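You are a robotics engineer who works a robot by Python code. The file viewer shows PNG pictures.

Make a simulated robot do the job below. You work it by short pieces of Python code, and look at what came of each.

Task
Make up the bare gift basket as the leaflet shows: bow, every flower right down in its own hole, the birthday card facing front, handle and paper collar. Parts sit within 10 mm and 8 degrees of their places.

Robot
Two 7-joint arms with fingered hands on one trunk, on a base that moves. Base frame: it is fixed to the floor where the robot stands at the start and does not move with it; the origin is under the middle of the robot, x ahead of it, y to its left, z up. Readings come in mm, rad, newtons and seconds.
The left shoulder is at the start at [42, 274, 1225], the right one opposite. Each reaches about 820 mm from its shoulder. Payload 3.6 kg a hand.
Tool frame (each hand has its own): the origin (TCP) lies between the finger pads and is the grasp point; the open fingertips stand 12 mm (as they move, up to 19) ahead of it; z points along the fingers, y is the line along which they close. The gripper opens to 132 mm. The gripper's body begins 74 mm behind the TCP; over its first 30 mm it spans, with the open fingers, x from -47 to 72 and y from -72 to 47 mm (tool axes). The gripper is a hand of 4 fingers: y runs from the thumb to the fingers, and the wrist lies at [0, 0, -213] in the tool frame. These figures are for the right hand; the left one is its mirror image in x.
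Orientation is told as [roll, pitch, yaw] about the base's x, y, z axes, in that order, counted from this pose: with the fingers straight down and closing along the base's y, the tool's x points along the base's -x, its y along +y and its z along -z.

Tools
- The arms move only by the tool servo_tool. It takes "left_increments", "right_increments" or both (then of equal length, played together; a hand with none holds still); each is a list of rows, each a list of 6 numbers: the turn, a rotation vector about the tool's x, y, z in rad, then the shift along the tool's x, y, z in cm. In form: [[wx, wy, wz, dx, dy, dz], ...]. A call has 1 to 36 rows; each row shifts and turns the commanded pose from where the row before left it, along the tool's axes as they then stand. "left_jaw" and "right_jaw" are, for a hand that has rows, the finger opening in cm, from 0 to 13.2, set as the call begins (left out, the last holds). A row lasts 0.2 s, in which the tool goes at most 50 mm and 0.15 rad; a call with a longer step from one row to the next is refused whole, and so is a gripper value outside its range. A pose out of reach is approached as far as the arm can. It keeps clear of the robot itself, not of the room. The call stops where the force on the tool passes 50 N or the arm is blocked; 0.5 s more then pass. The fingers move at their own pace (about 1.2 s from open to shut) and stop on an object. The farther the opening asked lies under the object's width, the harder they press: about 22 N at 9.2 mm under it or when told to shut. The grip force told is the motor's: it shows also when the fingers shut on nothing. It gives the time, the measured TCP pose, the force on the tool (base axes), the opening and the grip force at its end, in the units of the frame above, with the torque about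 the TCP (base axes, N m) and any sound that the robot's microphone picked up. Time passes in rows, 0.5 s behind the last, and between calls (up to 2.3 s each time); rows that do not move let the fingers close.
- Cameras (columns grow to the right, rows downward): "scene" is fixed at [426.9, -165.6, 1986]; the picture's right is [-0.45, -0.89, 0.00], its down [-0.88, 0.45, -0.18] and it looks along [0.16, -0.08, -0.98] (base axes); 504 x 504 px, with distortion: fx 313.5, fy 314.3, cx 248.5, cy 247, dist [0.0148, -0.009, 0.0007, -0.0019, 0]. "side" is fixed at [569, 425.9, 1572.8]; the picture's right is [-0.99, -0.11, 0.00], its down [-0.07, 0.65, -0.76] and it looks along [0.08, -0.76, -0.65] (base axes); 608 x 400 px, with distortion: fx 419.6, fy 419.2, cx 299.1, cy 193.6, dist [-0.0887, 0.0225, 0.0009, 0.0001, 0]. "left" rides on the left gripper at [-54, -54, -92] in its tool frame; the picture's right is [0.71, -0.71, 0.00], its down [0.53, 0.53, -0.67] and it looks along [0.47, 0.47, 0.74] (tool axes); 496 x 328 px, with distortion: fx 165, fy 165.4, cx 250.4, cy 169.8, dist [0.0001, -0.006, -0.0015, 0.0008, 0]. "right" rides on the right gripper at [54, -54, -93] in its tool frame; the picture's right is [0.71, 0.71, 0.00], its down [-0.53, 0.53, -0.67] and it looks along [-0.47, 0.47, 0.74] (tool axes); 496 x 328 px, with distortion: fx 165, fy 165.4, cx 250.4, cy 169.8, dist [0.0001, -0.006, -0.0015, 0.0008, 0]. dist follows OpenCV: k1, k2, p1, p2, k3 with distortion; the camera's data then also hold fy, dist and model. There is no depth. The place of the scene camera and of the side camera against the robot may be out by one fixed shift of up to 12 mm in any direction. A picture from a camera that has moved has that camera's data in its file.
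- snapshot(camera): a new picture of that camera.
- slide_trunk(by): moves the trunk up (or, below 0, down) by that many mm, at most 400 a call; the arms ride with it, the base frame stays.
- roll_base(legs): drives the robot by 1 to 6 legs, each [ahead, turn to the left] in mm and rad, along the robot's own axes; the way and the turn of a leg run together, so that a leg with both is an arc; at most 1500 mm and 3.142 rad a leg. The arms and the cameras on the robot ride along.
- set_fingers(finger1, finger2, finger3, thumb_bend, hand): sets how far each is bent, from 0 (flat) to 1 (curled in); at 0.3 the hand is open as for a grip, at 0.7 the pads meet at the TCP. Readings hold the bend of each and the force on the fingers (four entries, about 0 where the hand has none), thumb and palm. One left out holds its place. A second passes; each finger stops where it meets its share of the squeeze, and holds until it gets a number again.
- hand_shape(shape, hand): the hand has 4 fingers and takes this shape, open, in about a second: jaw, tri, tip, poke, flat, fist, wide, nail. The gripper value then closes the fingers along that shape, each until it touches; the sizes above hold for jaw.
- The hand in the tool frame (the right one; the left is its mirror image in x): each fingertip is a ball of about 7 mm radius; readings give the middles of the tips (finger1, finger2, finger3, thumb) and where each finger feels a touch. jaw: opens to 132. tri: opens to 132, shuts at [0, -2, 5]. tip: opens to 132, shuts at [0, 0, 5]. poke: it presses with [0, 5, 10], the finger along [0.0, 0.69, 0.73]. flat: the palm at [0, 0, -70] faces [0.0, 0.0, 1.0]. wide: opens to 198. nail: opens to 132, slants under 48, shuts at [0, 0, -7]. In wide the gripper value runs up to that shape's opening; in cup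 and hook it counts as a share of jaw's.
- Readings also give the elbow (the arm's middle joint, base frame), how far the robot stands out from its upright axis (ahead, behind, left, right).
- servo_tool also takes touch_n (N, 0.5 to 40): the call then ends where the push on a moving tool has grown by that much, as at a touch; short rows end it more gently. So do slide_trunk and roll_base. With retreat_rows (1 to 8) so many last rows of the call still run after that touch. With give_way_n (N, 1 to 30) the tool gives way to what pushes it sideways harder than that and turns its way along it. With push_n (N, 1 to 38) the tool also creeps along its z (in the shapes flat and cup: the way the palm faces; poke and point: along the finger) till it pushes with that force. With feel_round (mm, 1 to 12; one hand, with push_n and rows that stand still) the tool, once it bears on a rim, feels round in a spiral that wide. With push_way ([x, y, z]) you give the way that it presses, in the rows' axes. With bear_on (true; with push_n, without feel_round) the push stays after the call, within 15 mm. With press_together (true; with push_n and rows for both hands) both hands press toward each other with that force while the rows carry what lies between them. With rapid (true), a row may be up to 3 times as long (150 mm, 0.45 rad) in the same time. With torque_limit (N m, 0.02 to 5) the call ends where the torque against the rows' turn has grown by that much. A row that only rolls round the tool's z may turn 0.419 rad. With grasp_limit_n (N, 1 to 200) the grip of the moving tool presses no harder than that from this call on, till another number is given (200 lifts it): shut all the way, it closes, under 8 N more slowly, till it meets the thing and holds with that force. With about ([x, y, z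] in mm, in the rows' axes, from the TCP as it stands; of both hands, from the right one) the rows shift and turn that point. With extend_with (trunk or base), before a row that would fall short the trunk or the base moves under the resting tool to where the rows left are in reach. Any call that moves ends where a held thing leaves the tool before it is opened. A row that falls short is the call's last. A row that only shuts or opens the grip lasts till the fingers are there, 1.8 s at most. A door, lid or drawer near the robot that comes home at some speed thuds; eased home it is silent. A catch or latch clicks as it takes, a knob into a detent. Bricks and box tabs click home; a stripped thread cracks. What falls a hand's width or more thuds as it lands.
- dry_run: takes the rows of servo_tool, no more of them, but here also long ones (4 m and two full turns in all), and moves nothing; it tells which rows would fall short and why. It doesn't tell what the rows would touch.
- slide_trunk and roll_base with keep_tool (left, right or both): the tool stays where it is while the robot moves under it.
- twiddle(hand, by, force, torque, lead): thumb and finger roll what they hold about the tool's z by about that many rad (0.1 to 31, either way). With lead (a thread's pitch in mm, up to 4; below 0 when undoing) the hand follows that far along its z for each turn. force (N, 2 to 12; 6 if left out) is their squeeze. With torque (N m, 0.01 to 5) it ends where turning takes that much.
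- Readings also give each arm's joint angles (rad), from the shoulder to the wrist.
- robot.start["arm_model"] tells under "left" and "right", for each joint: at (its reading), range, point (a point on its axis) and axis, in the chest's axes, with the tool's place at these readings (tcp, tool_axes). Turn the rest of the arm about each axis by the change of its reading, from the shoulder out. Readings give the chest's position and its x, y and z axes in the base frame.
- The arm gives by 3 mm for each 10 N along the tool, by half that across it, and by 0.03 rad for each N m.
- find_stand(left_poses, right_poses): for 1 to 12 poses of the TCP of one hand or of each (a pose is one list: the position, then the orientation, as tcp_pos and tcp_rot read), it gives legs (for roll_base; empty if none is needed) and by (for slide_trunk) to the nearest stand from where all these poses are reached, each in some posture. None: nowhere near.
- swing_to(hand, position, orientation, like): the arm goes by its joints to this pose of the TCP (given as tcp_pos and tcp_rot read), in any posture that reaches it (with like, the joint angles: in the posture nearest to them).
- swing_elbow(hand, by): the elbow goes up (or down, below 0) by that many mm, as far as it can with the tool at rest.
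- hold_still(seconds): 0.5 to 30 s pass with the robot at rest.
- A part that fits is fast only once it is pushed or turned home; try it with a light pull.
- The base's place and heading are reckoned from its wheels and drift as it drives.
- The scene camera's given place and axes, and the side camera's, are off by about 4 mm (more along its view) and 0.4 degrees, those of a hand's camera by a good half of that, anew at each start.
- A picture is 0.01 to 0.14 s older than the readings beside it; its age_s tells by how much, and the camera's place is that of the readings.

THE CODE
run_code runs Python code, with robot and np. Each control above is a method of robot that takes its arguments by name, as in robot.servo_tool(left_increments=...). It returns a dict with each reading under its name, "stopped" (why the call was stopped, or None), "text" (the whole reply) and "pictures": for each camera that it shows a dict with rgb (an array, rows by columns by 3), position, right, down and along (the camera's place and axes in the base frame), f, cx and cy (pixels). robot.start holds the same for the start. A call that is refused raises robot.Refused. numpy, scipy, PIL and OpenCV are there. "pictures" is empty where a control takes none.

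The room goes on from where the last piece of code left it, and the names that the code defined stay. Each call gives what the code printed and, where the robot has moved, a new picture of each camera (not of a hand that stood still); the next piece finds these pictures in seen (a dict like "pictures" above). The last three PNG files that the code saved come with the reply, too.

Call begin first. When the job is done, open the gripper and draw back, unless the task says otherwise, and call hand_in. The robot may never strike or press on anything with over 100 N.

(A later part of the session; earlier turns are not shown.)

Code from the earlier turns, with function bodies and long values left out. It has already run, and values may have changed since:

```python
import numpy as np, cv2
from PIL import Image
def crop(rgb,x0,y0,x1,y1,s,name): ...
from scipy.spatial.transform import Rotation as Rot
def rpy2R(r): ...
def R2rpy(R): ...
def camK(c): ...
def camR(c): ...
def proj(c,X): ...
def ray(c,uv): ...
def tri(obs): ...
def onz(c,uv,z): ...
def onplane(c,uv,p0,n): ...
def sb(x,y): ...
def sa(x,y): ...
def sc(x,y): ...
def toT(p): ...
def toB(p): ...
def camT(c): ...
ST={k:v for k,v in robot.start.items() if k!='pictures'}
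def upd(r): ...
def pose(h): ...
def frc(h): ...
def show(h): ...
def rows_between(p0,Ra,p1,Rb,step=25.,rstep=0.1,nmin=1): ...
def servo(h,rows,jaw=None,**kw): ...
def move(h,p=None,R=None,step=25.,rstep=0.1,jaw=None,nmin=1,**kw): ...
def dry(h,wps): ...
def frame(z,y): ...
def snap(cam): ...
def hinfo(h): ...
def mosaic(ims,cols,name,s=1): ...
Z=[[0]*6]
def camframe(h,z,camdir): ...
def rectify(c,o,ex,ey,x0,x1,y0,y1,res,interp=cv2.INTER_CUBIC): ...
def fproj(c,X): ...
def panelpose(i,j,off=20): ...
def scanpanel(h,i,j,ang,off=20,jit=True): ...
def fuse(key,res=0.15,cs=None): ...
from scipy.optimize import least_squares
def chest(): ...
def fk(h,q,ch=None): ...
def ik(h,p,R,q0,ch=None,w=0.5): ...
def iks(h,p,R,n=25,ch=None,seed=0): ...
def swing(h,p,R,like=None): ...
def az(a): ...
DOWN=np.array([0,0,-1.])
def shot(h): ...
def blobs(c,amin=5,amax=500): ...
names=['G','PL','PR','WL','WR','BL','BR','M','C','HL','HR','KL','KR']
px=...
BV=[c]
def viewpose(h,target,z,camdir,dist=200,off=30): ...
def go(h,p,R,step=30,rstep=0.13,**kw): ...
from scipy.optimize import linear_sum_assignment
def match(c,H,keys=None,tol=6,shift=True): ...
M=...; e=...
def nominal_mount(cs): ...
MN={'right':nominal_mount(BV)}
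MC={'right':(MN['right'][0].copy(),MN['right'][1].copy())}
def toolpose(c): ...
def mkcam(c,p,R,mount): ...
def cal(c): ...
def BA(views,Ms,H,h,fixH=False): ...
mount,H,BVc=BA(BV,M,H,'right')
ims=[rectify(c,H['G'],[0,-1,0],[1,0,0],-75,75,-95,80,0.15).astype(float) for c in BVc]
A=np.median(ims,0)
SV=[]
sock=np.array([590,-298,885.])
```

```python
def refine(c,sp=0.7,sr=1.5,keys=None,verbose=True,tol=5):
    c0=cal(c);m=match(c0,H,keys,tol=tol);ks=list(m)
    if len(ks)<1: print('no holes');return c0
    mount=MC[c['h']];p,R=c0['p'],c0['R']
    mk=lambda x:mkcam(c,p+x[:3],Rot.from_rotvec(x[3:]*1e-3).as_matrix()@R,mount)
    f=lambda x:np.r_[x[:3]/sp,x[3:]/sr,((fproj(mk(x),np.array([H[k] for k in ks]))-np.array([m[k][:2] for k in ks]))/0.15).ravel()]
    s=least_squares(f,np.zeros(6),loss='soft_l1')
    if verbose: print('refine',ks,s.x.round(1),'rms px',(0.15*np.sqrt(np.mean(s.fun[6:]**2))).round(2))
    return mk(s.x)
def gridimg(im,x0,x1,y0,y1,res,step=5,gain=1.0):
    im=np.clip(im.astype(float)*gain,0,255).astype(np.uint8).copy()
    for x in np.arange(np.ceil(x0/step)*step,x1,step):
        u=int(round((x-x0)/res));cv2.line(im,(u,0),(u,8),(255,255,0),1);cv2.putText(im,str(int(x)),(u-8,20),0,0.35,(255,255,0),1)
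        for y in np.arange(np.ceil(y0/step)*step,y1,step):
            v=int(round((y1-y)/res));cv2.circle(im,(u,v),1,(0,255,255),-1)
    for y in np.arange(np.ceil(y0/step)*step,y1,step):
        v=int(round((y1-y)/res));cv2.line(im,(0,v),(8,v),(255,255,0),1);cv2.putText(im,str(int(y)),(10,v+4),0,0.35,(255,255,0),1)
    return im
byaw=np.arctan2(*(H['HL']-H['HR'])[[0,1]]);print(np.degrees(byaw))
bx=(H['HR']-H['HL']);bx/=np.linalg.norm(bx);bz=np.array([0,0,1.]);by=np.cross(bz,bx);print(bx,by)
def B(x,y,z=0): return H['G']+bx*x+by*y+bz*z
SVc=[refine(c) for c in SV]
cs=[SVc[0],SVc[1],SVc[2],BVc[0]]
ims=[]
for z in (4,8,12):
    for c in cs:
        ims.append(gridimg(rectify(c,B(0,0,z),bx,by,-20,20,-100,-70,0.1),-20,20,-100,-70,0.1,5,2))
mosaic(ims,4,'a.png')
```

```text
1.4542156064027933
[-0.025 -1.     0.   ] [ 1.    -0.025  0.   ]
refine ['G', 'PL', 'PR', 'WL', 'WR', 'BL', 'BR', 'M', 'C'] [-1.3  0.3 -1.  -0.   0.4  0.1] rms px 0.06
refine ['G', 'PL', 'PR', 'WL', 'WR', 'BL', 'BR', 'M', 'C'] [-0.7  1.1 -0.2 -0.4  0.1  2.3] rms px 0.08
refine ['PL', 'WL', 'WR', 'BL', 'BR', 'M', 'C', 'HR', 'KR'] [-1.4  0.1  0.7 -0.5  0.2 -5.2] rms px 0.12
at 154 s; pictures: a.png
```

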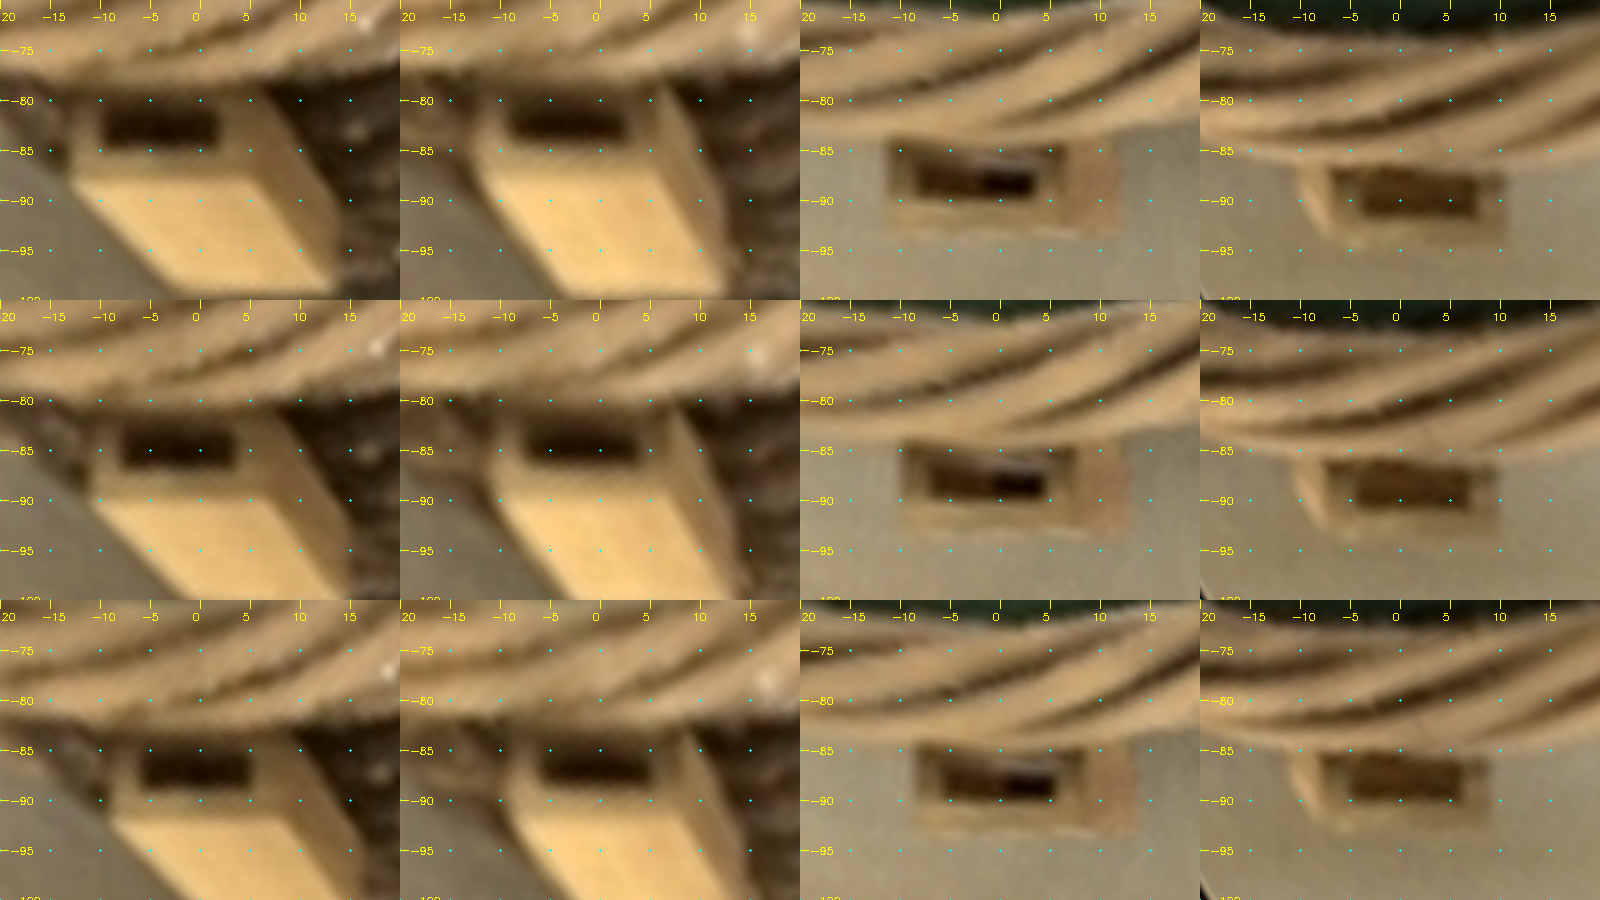

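```python
SOCK=B(0,-87.7,13)
go('right',[600,-320,1020],camframe('right',DOWN,az(0)))
go('right',[570,-380,1000],camframe('right',DOWN,az(100)));show('right')
WV=[shot('right')]
go('right',[540,-450,970],camframe('right',DOWN,az(110)));show('right')
WV.append(shot('right'))
crop(WV[0]['rgb'],100,0,400,250,4,'a.png');crop(WV[1]['rgb'],100,0,400,250,4,'b.png')
```

```text
right p [ 570.8 -379.8  999.2] z [-0.002  0.008 -1.   ] y [ 0.817 -0.576 -0.006] F [-0.3 -0.7  0.3] w 131.6 g 0.1 elb [ 363. -554. 1318.] q [ 1.75  1.61 -1.89  2.18 -1.41  1.19 -1.72] stop None
right p [ 540.3 -449.6  972.3] z [ 0.003 -0.    -1.   ] y [ 0.903 -0.429  0.003] F [0.6 0.4 0.5] w 131.6 g 0.0 elb [ 309. -576. 1305.] q [ 1.64  1.8  -1.92  2.17 -1.49  1.14 -2.09] stop None
at 161 s; pictures: scene, right, side, a.png, b.png
```

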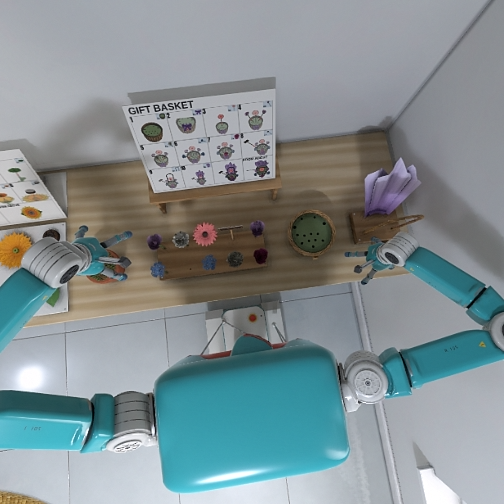

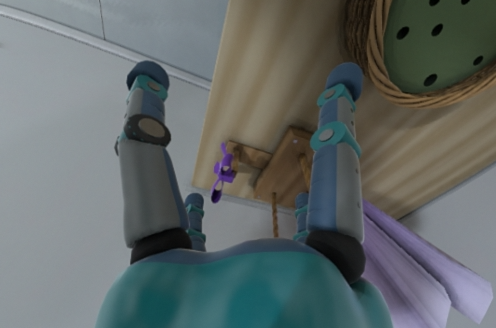

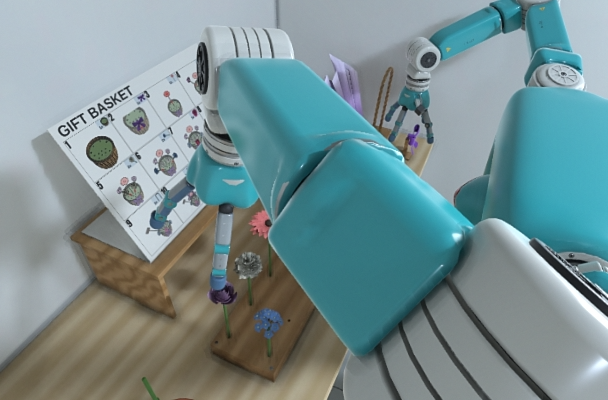

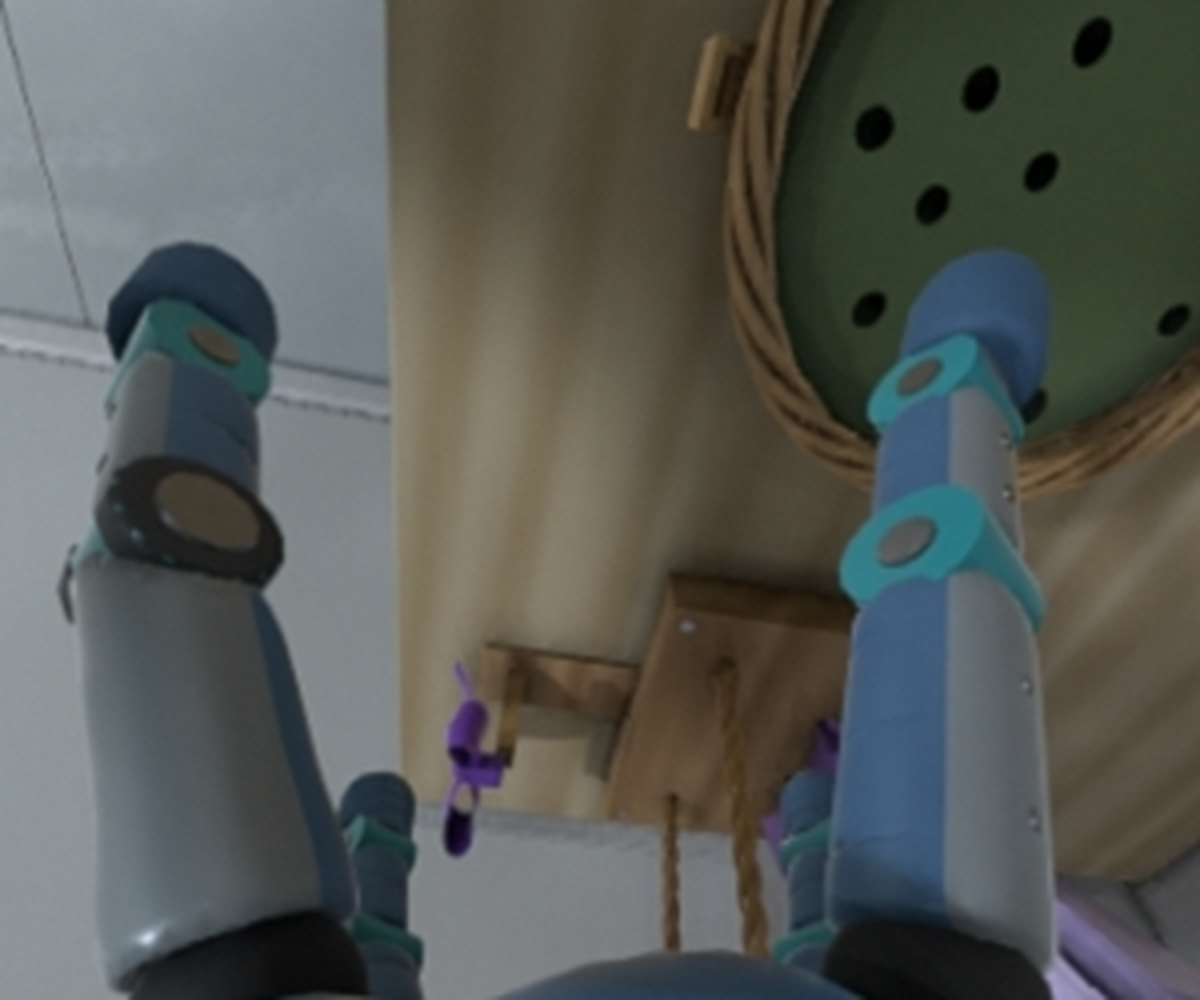

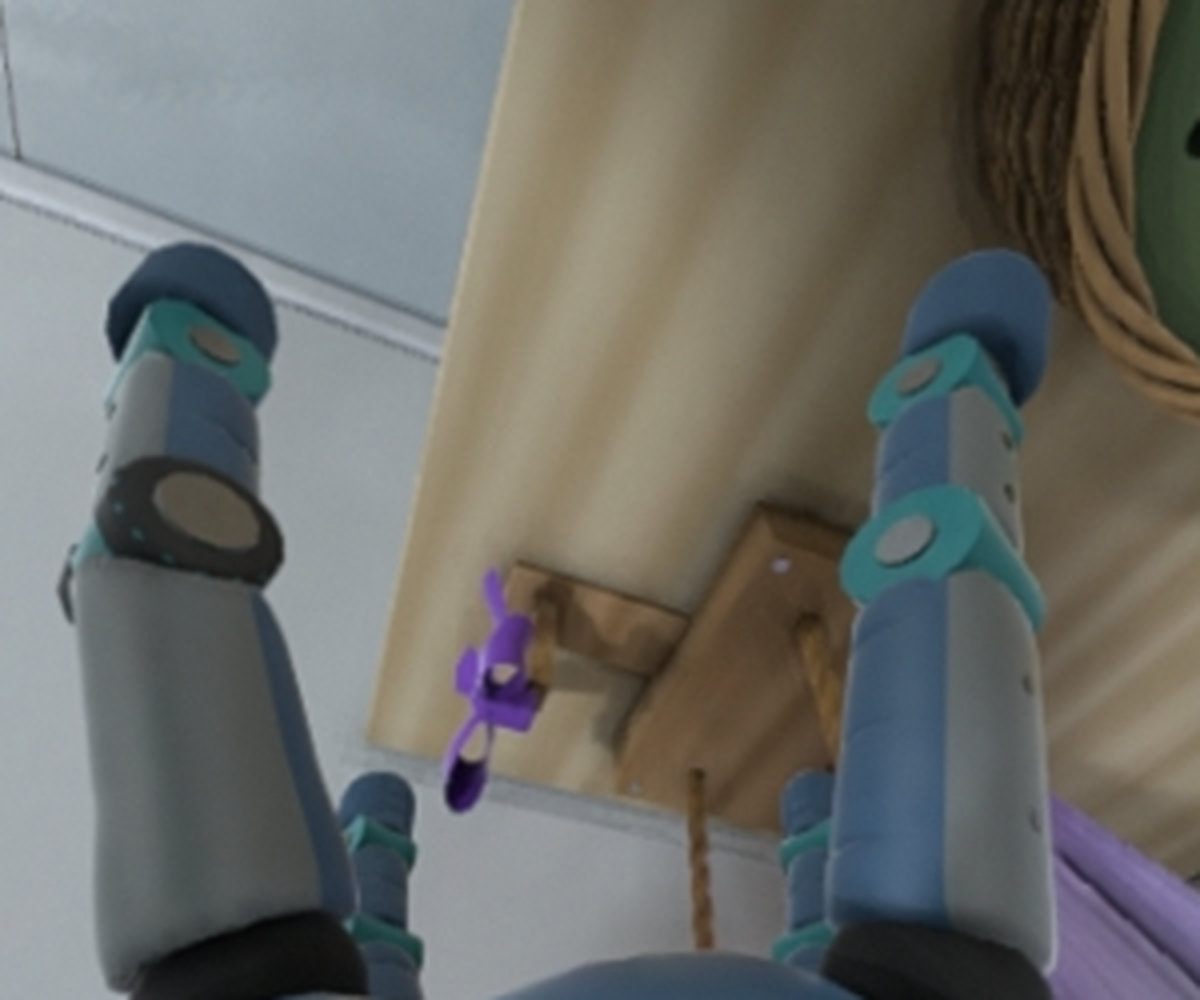

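```python
def cp(x0,y0,s): return lambda x,y:(x0+(x+.5)/s-.5,y0+(y+.5)/s-.5)
f=cp(100,0,4);W=[cal(c) for c in WV]
X,e=tri([(W[0],f(402,802)),(W[1],f(367,740))]);print('table corner',X,e)
print([onz(W[1],f(*uv),802).round() for uv in [(367,740),(550,780),(780,835)]])
print('floor',[onz(W[1],f(*uv),0).round() for uv in [(0,155),(440,326)]],[onz(W[0],f(*uv),0).round() for uv in [(0,312),(388,382)]])
print('standcorner',tri([(W[0],f(672,576)),(W[1],f(762,506))]),tri([(W[0],f(687,626)),(W[1],f(781,565))]),tri([(W[0],f(487,647)),(W[1],f(516,565))]))
print('bow',tri([(W[0],f(501,770)),(W[1],f(534,714))]),tri([(W[0],f(457,855)),(W[1],f(460,810))]))
print(ST['stands out'],toT([*ST['robot x, y, heading'][:2],0]))
```

```text
table corner [ 482.327 -689.103  807.075] [2.192 2.192]
[array([ 481., -692.,  802.]), array([ 593., -692.,  802.]), array([ 759., -697.,  802.])]
floor [array([-183., -689.,    0.]), array([ 384., -702.,    0.])] [array([-284., -689.,    0.]), array([ 284., -695.,    0.])]
standcorner (array([ 625.143, -480.248,  808.097]), array([0.19, 0.19])) (array([ 632.398, -489.004,  837.726]), array([0.043, 0.043])) (array([ 533.558, -548.53 ,  800.623]), array([0.35, 0.35]))
bow (array([ 551.696, -562.809,  879.103]), array([0.587, 0.587])) (array([ 534.031, -608.119,  899.695]), array([0.242, 0.242]))
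[493.0, 258.0, 567.0, 648.0] [212.411  -1.619   0.   ]
at 161 s; pictures: none, as the robot has not moved
```

```python
WV=WV[1:]
for p,a,z in [([538,-535,945],90,DOWN),([525,-560,945],150,DOWN),([520,-550,935],140,[0.3,-0.25,-1]),([545,-555,950],45,DOWN)]:
    if go('right',p,camframe('right',z,az(a)),step=20):
        WV.append(shot('right'));show('right');print(ST['stands out'])
mosaic([c['rgb'][40:200,170:330] for c in WV[1:]],2,'a.png',4)
```

```text
right p [ 537.4 -534.1  942.6] z [ 0.    -0.003 -1.   ] y [ 0.71  -0.704  0.002] F [ 0.2  0.4 -0.2] w 131.6 g 0.1 elb [ 288. -584. 1297.] q [ 1.52  1.85 -1.95  1.95 -1.44  1.06 -2.06] stop None
[493.0, 258.0, 567.0, 645.0]
NOT REACHED [ 525 -560  945] right hand would fall short: row 5 (row 5: joint 7 at its end (1 is at the shoulder); short by 5.0 mm and 0.175 rad; another posture of the arm reaches the last pose; with extend_with the robot looks for a place from which the rows are in reach)
right p [ 519.4 -551.   936.9] z [ 0.28  -0.233 -0.931] y [0.959 0.121 0.258] F [ 0.2  0.4 -0.8] w 131.6 g 0.1 elb [ 233. -583. 1295.] q [ 1.51  2.02 -2.05  2.26 -2.08  0.88 -2.5 ] stop None
[492.0, 258.0, 566.0, 647.0]
right p [ 545.9 -554.2  950.6] z [ 0.001 -0.001 -1.   ] y [ 0.001 -1.     0.001] F [-0.5 -0.1  0.1] w 131.6 g 0.1 elb [ 292. -580. 1299.] q [ 1.61  1.84 -2.03  1.87 -1.39  1.07 -1.36] stop None
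[493.0, 258.0, 567.0, 642.0]
at 168 s; pictures: scene, right, side, a.png
```

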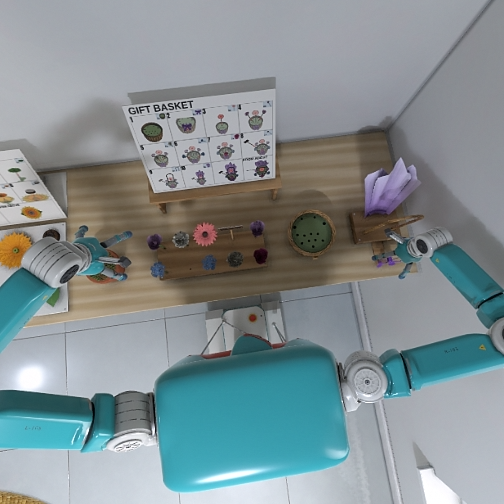

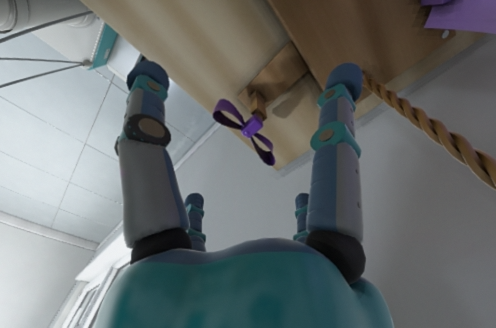

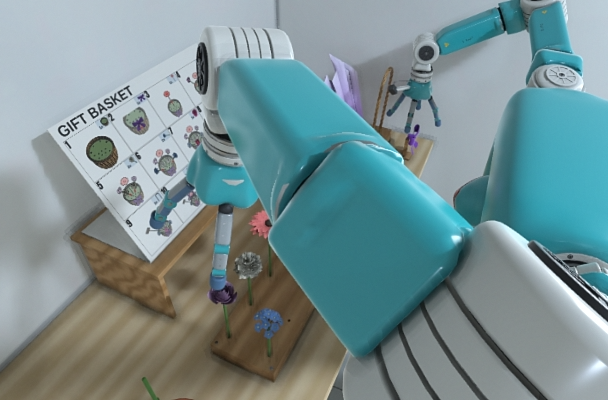

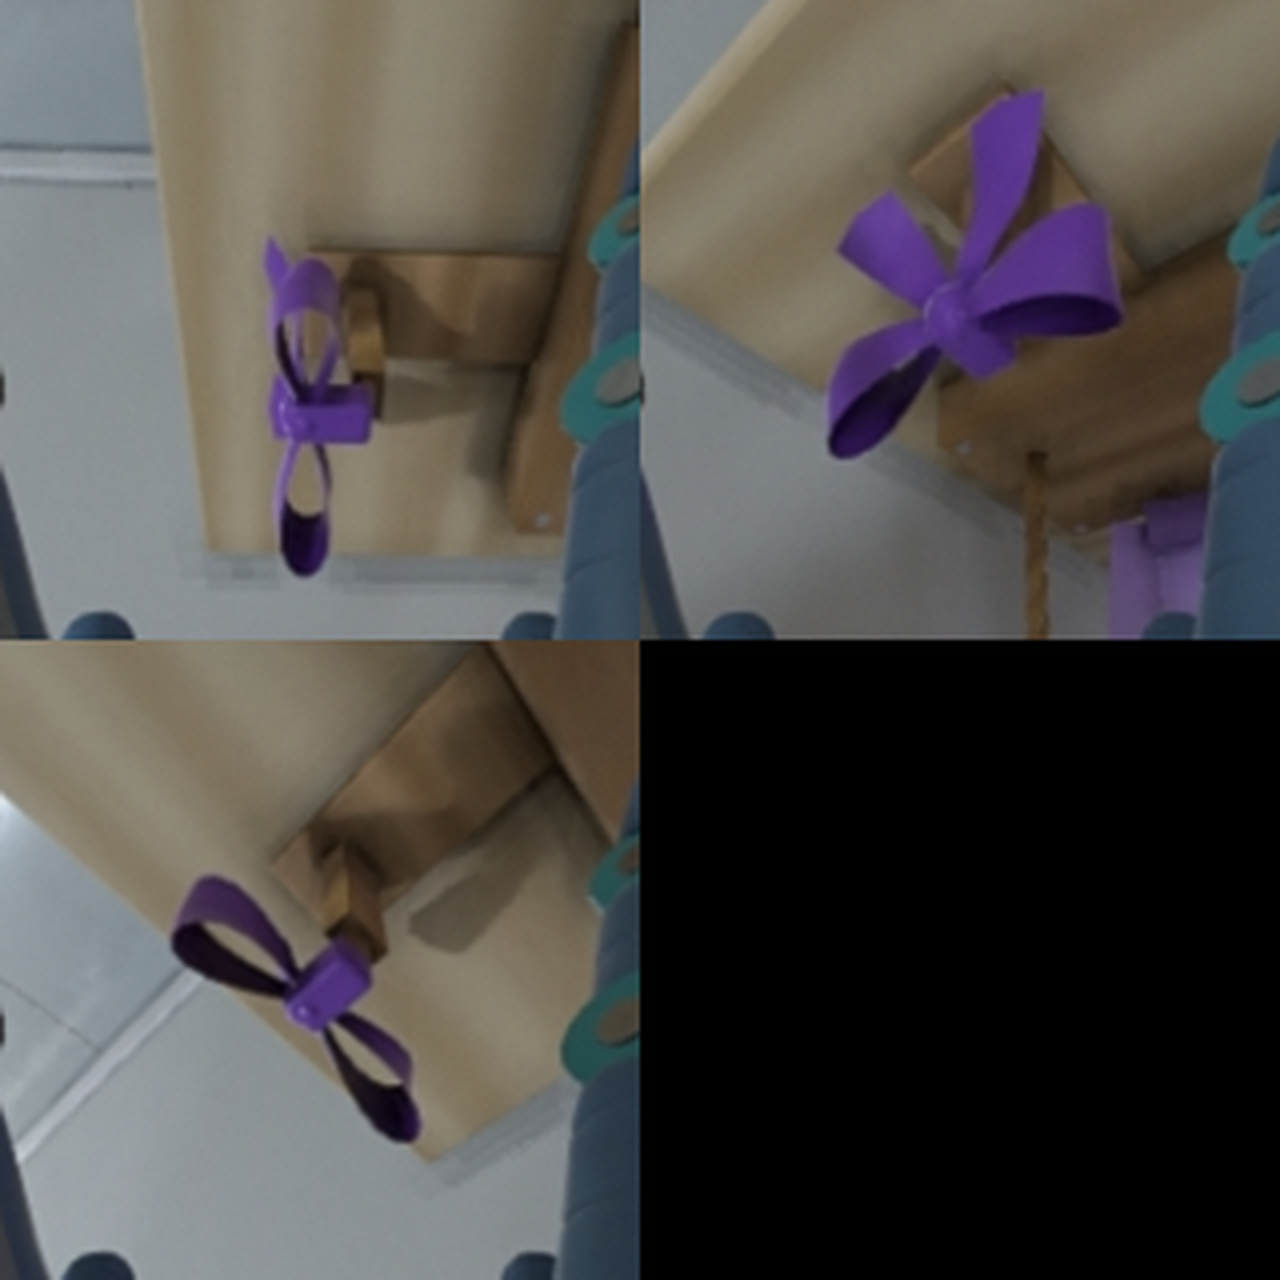

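```python
W=[cal(c) for c in WV]
EX=np.array([0,-1.,0]);EY=np.array([1.,0,0]);EZ=np.array([0,0,1.])
ims=[]
for z in (880,888,896):
    for c in W:
        ims.append(gridimg(rectify(c,[0,0,z],EX,EY,545,585,520,565,0.1),545,585,520,565,0.1,5,1.6))
mosaic(ims,4,'a.png')
```

```text
at 168 s; pictures: a.png
```

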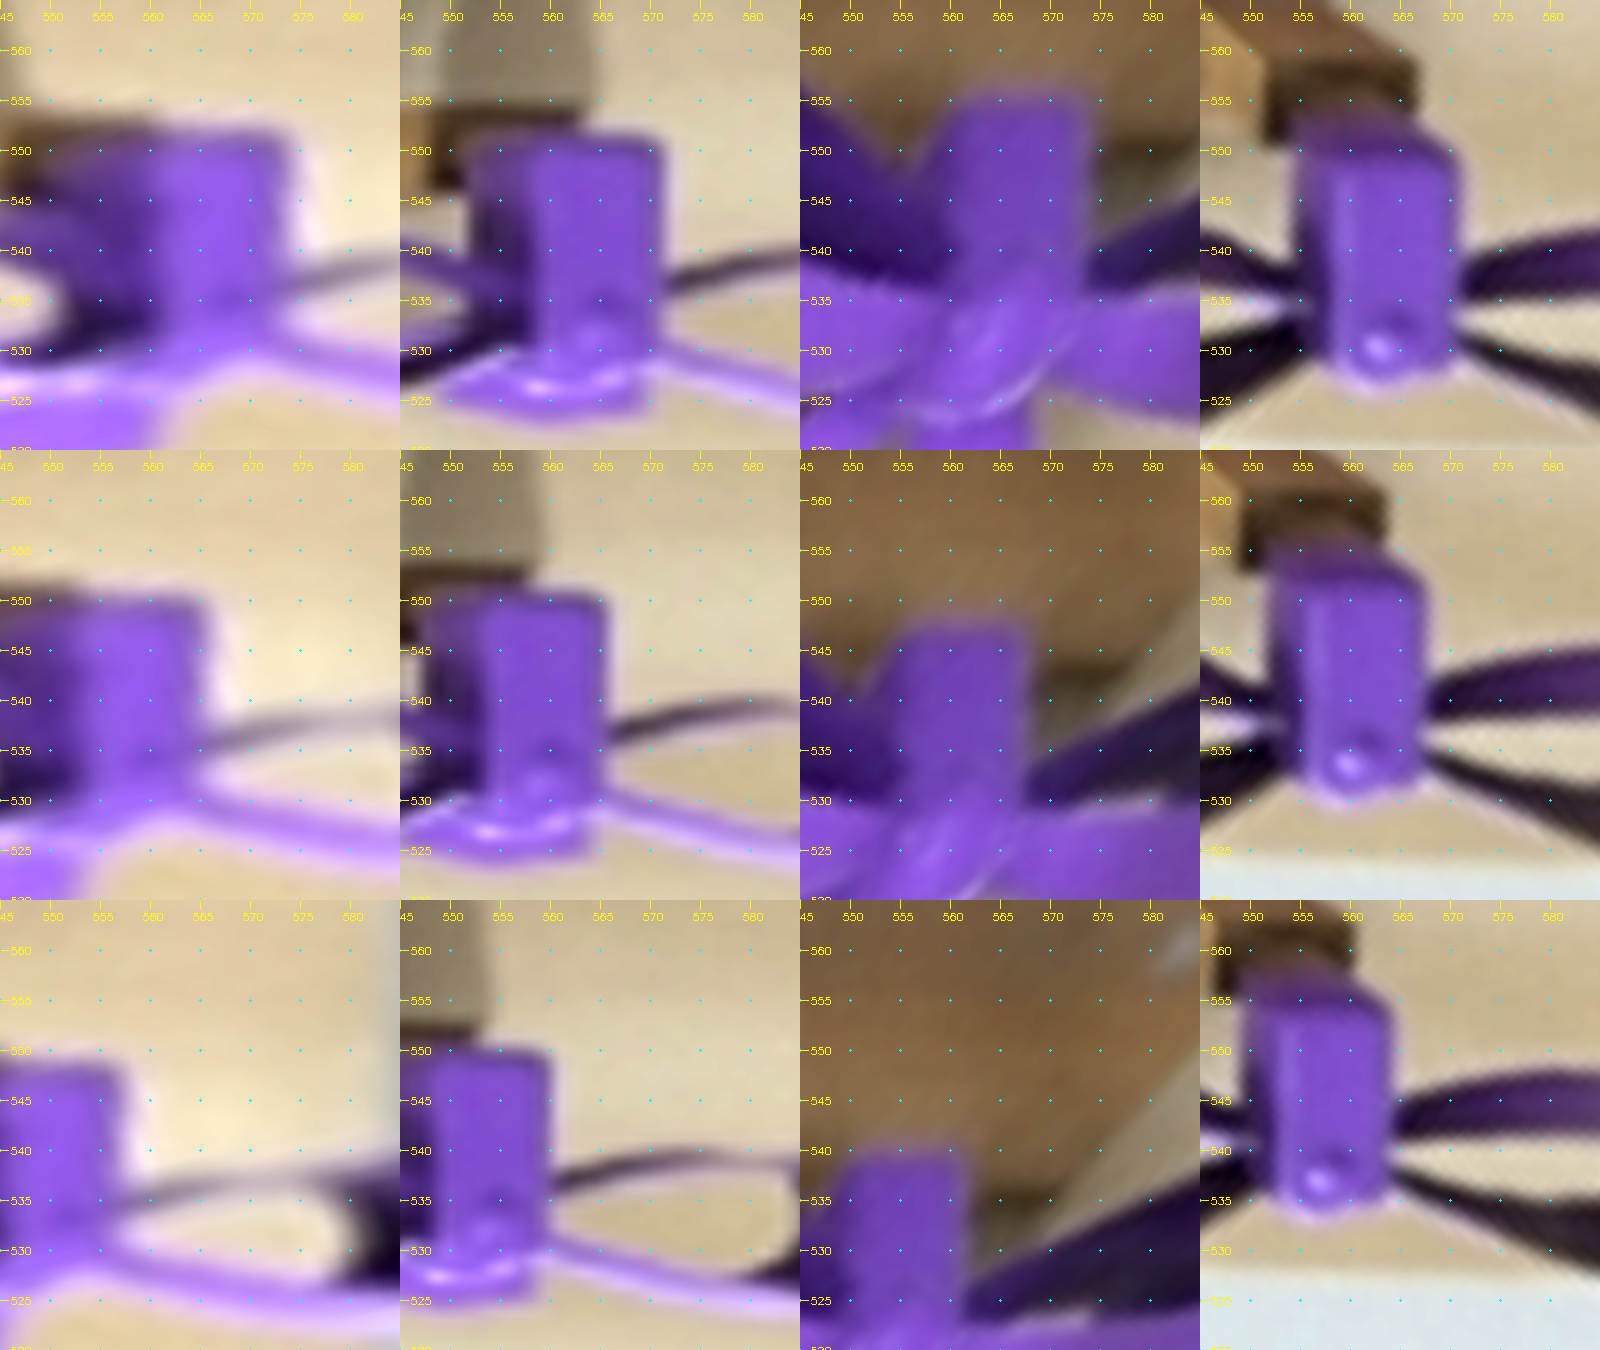

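```python
def fine(h,p,R,tol=0.9,n=2):
    for i in range(n):
        c=cal(shot(h)) if h in MN else None
        p0,Ra=(c['p'],c['R']) if c else pose(h)
        if np.linalg.norm(p0-p)<tol and Rot.from_matrix(Ra.T@R).magnitude()<0.006: break
        servo(h,rows_between(p0,Ra,np.array(p,float),R,15,0.08,1))
def overlay(c,P3=(),lines=(),box=(150,0,350,200),s=5,gain=1.5,circ=()):
    x0,y0,x1,y1=box
    im=np.array(Image.fromarray(c['rgb']).crop(box).resize((int((x1-x0)*s),int((y1-y0)*s)),Image.BICUBIC)).astype(float)
    im=np.clip(im*gain,0,255).astype(np.uint8).copy()
    T=lambda X:((fproj(c,np.atleast_2d(X))-[x0,y0]+.5)*s-.5)
    for X in P3:
        u=T(X)[0];cv2.drawMarker(im,(int(round(u[0])),int(round(u[1]))),(255,255,0),cv2.MARKER_CROSS,7,1)
    for L in lines:
        L=np.array(L,float);LL=np.concatenate([np.linspace(L[i],L[i+1],8) for i in range(len(L)-1)])
        cv2.polylines(im,[np.round(T(LL)*16).astype(np.int32)],False,(0,255,255),1,cv2.LINE_AA,4)
    for X,r in circ:
        d=X-c['position'];d/=np.linalg.norm(d);a=np.cross(d,[0.3,0.5,0.8]);a/=np.linalg.norm(a);b=np.cross(d,a)
        t=np.linspace(0,2*np.pi,30)[:,None]
        cv2.polylines(im,[np.round(T(X+r*(a*np.cos(t)+b*np.sin(t)))*16).astype(np.int32)],False,(255,128,0),1,cv2.LINE_AA,4)
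    return im
def tips(c): return [(c['p']+c['R']@np.array(t),7) for t in ST[c['h']+'_fingertips']]
Rb=frame(DOWN,[0,-1,0])
go('right',[545,-563,925],Rb,step=15)
upd(robot.hand_shape(shape='tip',hand='right'))
servo('right',Z*3,2.3);hinfo('right')
go('right',[547,-563,908],Rb,step=10);fine('right',[547,-563,908],Rb)
c=cal(shot('right'));print(c['p'])
bar=[[551.3,-556.7,883.5],[551.3,-569.2,883.5],[531,-569.2,883.5],[531,-556.7,883.5],[551.3,-556.7,883.5],[551.3,-556.7,873.5],[551.3,-569.2,873.5]]
Image.fromarray(overlay(c,lines=[bar],circ=tips(c),box=(170,70,330,210),s=7)).save('a.png')
```

```text
tip w 21.0 bend [0.05, 0.64, 0.06, 0.63] tips [[95.7, 0.0, -9.1], [0.0, 16.9, 5.1], [-95.6, 0.0, -9.2], [0.7, -18.6, 5.1]] ff [0.1, 0.0, 0.0, 0.0, 0.1, 0.0]
[ 547.033 -563.642  906.725]
at 174 s; pictures: scene, right, side, a.png
```

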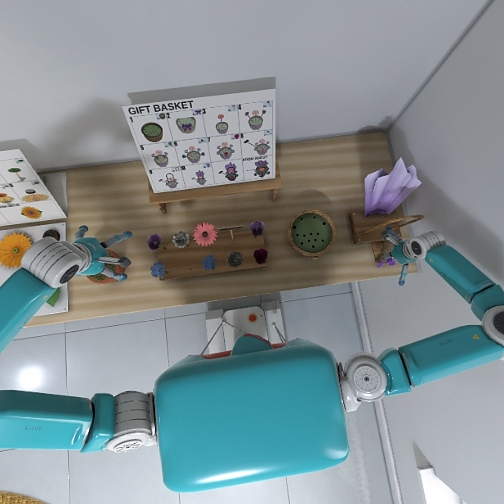

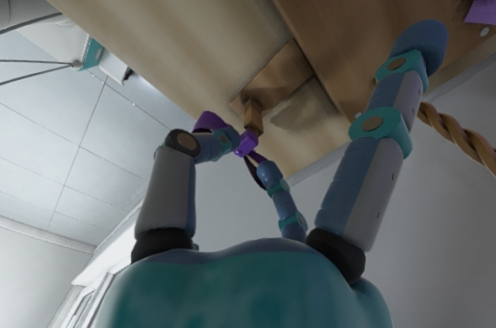

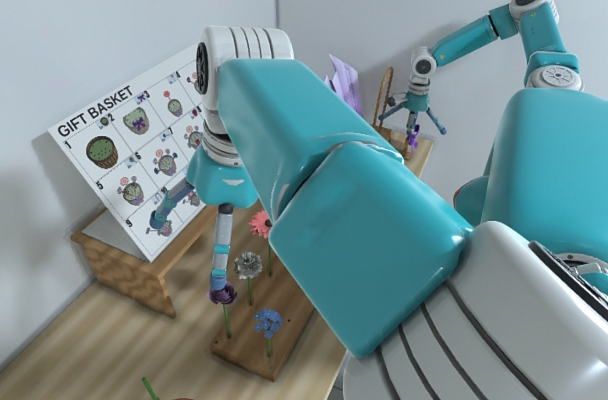

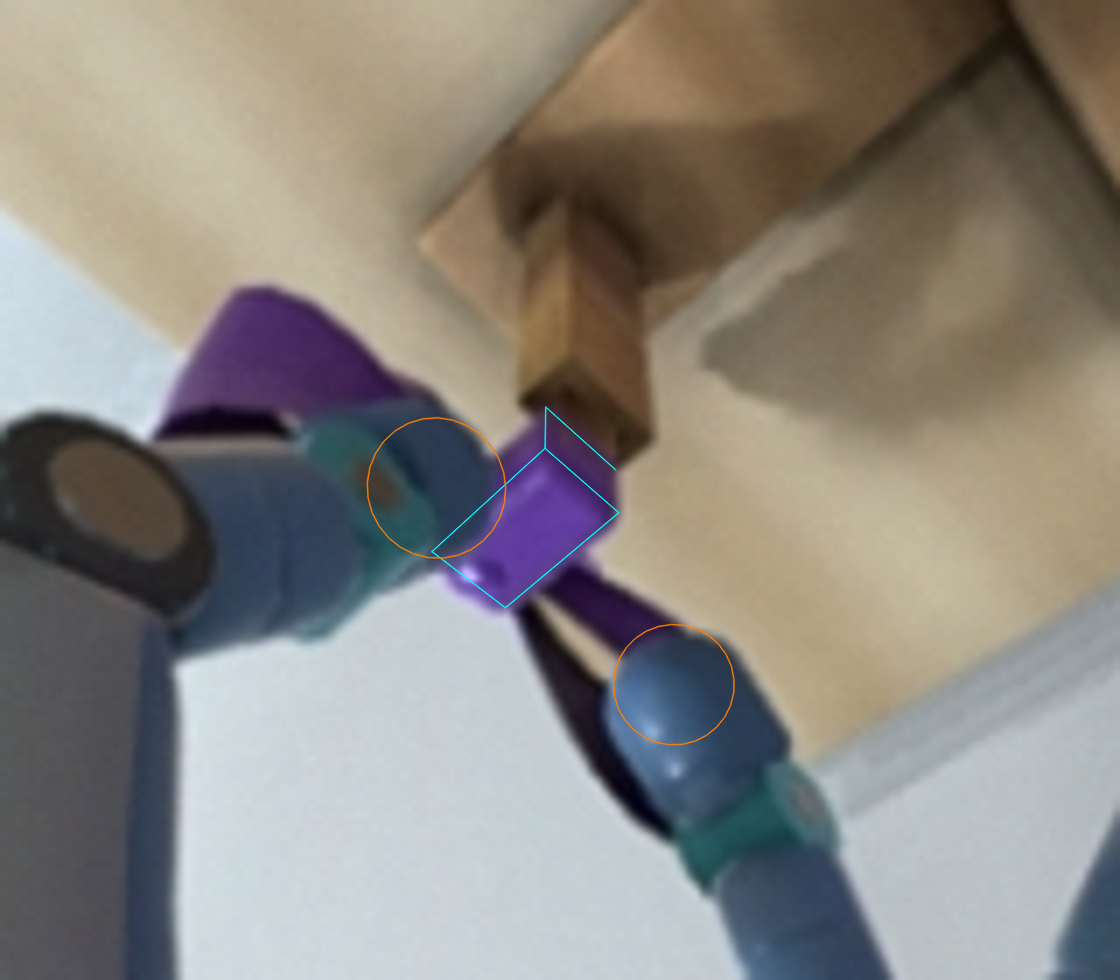

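```python
def rel(h,d,step=10,n=None,jaw=None,**kw):
    p,R=pose(h);d=np.array(d,float);n=n or int(max(1,np.ceil(np.linalg.norm(d)/step)))
    r=servo(h,[[0,0,0,*map(float,R.T@d/n/10)]]*n,jaw,**kw)
    if r['stopped']: print('STOPPED',r['stopped'])
    return r
rel('right',np.array([547,-563.3,884.5])-c['p'],step=4,touch_n=3);show('right');hinfo('right')
c=cal(shot('right'));print(c['p'])
im1=overlay(c,lines=[bar],circ=tips(c),box=(190,80,310,200),s=6)
r=servo('right',Z*5,0,grasp_limit_n=10);show('right');hinfo('right')
c=cal(shot('right'));print(c['p']);print(r['text'])
im2=overlay(c,lines=[bar],circ=tips(c),box=(190,80,310,200),s=6)
mosaic([im1,im2],2,'a.png');cG=c
```

```text
right p [ 547.7 -562.7  886. ] z [-0.    -0.001 -1.   ] y [-0.    -1.     0.001] F [ 1.  -0.1  1.7] w 23.1 g 0.1 elb [ 323. -577. 1282.] q [ 1.46  1.73 -2.08  1.79 -1.39  0.87 -1.37] stop None
tip w 23.1 bend [0.05, 0.63, 0.05, 0.63] tips [[95.7, 0.0, -9.1], [0.4, 17.9, 4.6], [-95.6, 0.0, -9.2], [0.7, -18.6, 5.1]] ff [0.0, 0.3, 0.0, 0.1, 1.2, 0.0]
[ 547.278 -562.691  885.837]
right p [ 547.2 -561.9  884.6] z [-0.    -0.001 -1.   ] y [-0.    -1.     0.001] F [ 0.4  0.9 -0.3] w 10.8 g 4.3 elb [ 325. -579. 1282.] q [ 1.46  1.73 -2.08  1.79 -1.39  0.87 -1.37] stop None
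tip w 10.8 bend [0.14, 0.67, 0.15, 0.66] tips [[87.7, -0.3, -3.6], [0.1, 12.4, 4.9], [-88.1, -0.4, -2.5], [0.7, -11.8, 5.1]] ff [0.0, 4.1, 0.0, 0.0, 4.1, 0.1]
[ 546.783 -562.003  884.796]
time_s: 177.5
left_tcp_pos: [696.8, 73.0, 1230.2]
left_tcp_rot: [0.214, -0.121, -1.408]
left_wrist_force: [0.4, -0.2, -0.1]
left_mean force: [0.05, -0.03, -0.38]
left_ft_torque: [0.0, -0.03, -0.03]
left_width: 131.4
left_grasp_force: 0.1
left_shape: jaw
left_bend: [0.29, 0.29, 0.29, 0.29]
left_finger forces: [0.1, 0.0, 0.1, 0.1, 0.0, 0.0]
left_fingertips: [[-72.6, 0.2, 4.7], [-0.2, 73.6, 5.8], [72.9, -0.9, 4.5], [-0.6, -72.7, 4.9]]
left_joint angles: [2.539, 1.395, -2.119, 1.927, -1.042, 1.356, -1.829]
left_elbow: [500.2, 339.7, 1432.3]
right_tcp_pos: [333.3, -710.0, 884.6]
right_tcp_rot: [0.001, 0.0, 2.808]
right_wrist_force: [0.7, 0.7, -0.3]
right_mean force: [0.42, -0.08, 0.73]
right_ft_torque: [-0.04, -0.01, 0.01]
right_width: 10.8
right_grasp_force: 4.3
right_shape: tip
right_bend: [0.14, 0.67, 0.15, 0.66]
right_finger forces: [0.0, 4.1, 0.0, 0.0, 4.1, 0.1]
right_fingertips: [[87.7, -0.3, -3.6], [0.1, 12.4, 4.9], [-88.1, -0.4, -2.5], [0.7, -11.8, 5.1]]
right_touch: [-, [-0.1, 7.2, 4.9], -, [-0.4, -6.9, 4.6]]
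right_joint angles: [1.457, 1.728, -2.077, 1.791, -1.393, 0.866, -1.37]
right_elbow: [117.5, -653.1, 1282.2]
right joints allow a turn about the tool's z of: [4.363, -1.571]
trunk travel left (down, up): [-474.0, 202.0]
robot x, y, heading: [200.2, -71.0, -0.342]
stands out: [493.0, 259.0, 566.0, 642.0]
chest position: [205.4, -73.1, 1196.0]
chest axes: [[0.9426, -0.3336, -0.0157], [0.3336, 0.9427, 0.0001], [0.0148, -0.0053, 0.9999]]
at 177 s; pictures: scene, right, side, a.png
```

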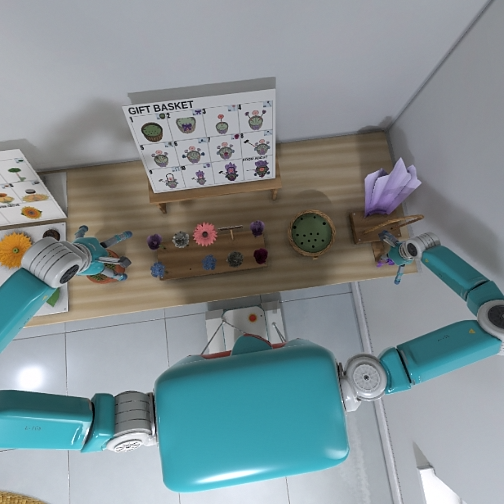

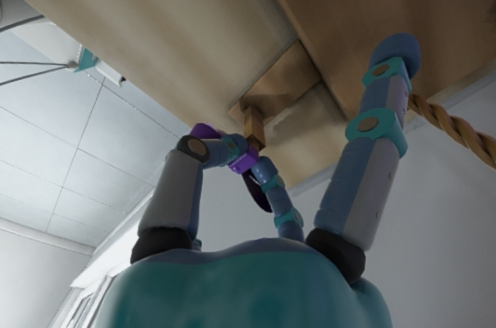

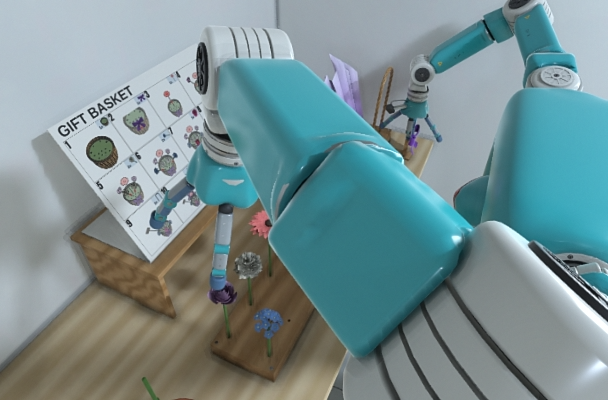

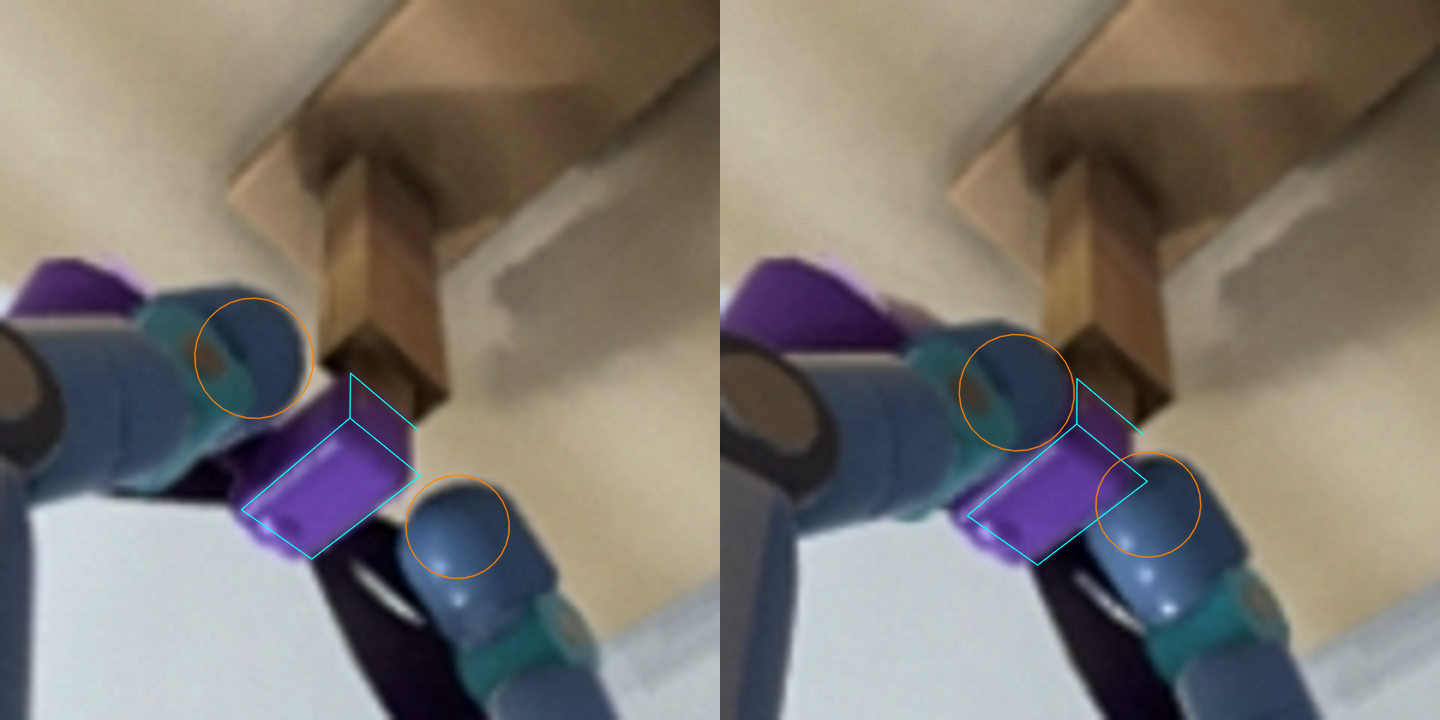

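```python
r=servo('right',Z*5,0,grasp_limit_n=14);show('right');hinfo('right')
ims=[]
for dz in (6,8,10,20):
    r=rel('right',[0,0,dz],step=4);show('right');print(ST['right_finger forces'],ST.get('right_touch'))
    c=cal(shot('right'));ims.append(overlay(c,box=(200,85,300,185),s=6))
mosaic(ims,2,'a.png')
```

```text
right p [ 547.3 -561.9  884.8] z [-0.    -0.001 -1.   ] y [-0.    -1.     0.001] F [-1.2  1.2  0.3] w 10.4 g 6.2 elb [ 325. -579. 1282.] q [ 1.46  1.73 -2.08  1.79 -1.39  0.87 -1.37] stop None
tip w 10.4 bend [0.27, 0.67, 0.27, 0.67] tips [[76.7, 0.8, 3.6], [0.1, 12.4, 4.9], [-75.5, 0.3, 4.3], [0.2, -10.6, 4.9]] ff [0.1, 5.8, 0.1, 0.0, 5.4, 0.0]
right p [ 547.4 -563.6  891.6] z [-0.    -0.001 -1.   ] y [-0.    -1.     0.001] F [-0.3 -0.6  1.2] w 10.4 g 6.6 elb [ 319. -581. 1284.] q [ 1.47  1.74 -2.07  1.8  -1.39  0.89 -1.37] stop None
[0.0, 5.6, 0.0, 0.1, 5.5, 0.0] [None, [-0.1, 7.0, 5.2], None, [-0.1, -7.0, 4.2]]
right p [ 546.7 -563.8  900.4] z [ 0.002 -0.002 -1.   ] y [ 0.002 -1.     0.002] F [-0.   0.3  0.3] w 10.4 g 6.0 elb [ 313. -581. 1288.] q [ 1.48  1.76 -2.06  1.81 -1.39  0.91 -1.38] stop None
[0.0, 5.6, 0.1, 0.0, 5.6, 0.1] [None, [-0.6, 6.9, 4.7], None, [0.4, -7.1, 5.4]]
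right p [ 547.9 -563.1  910.3] z [ 0.    -0.002 -1.   ] y [ 0.002 -1.     0.002] F [0.2 0.7 0.4] w 10.4 g 6.8 elb [ 306. -579. 1289.] q [ 1.5   1.78 -2.04  1.82 -1.39  0.94 -1.38] stop None
[0.1, 5.7, 0.0, 0.0, 5.6, 0.0] [None, [0.4, 6.9, 4.1], None, [0.3, -7.2, 5.2]]
right p [ 546.2 -561.9  929.1] z [ 0.    -0.002 -1.   ] y [ 0.002 -1.     0.002] F [-0.1 -0.4 -0.2] w 10.4 g 6.6 elb [ 299. -579. 1295.] q [ 1.53  1.81 -2.01  1.83 -1.38  1.01 -1.38] stop None
[0.0, 5.8, 0.0, 0.0, 5.5, 0.0] [None, [-0.3, 6.6, 5.0], None, [0.7, -6.7, 4.3]]
at 183 s; pictures: scene, right, side, a.png
```

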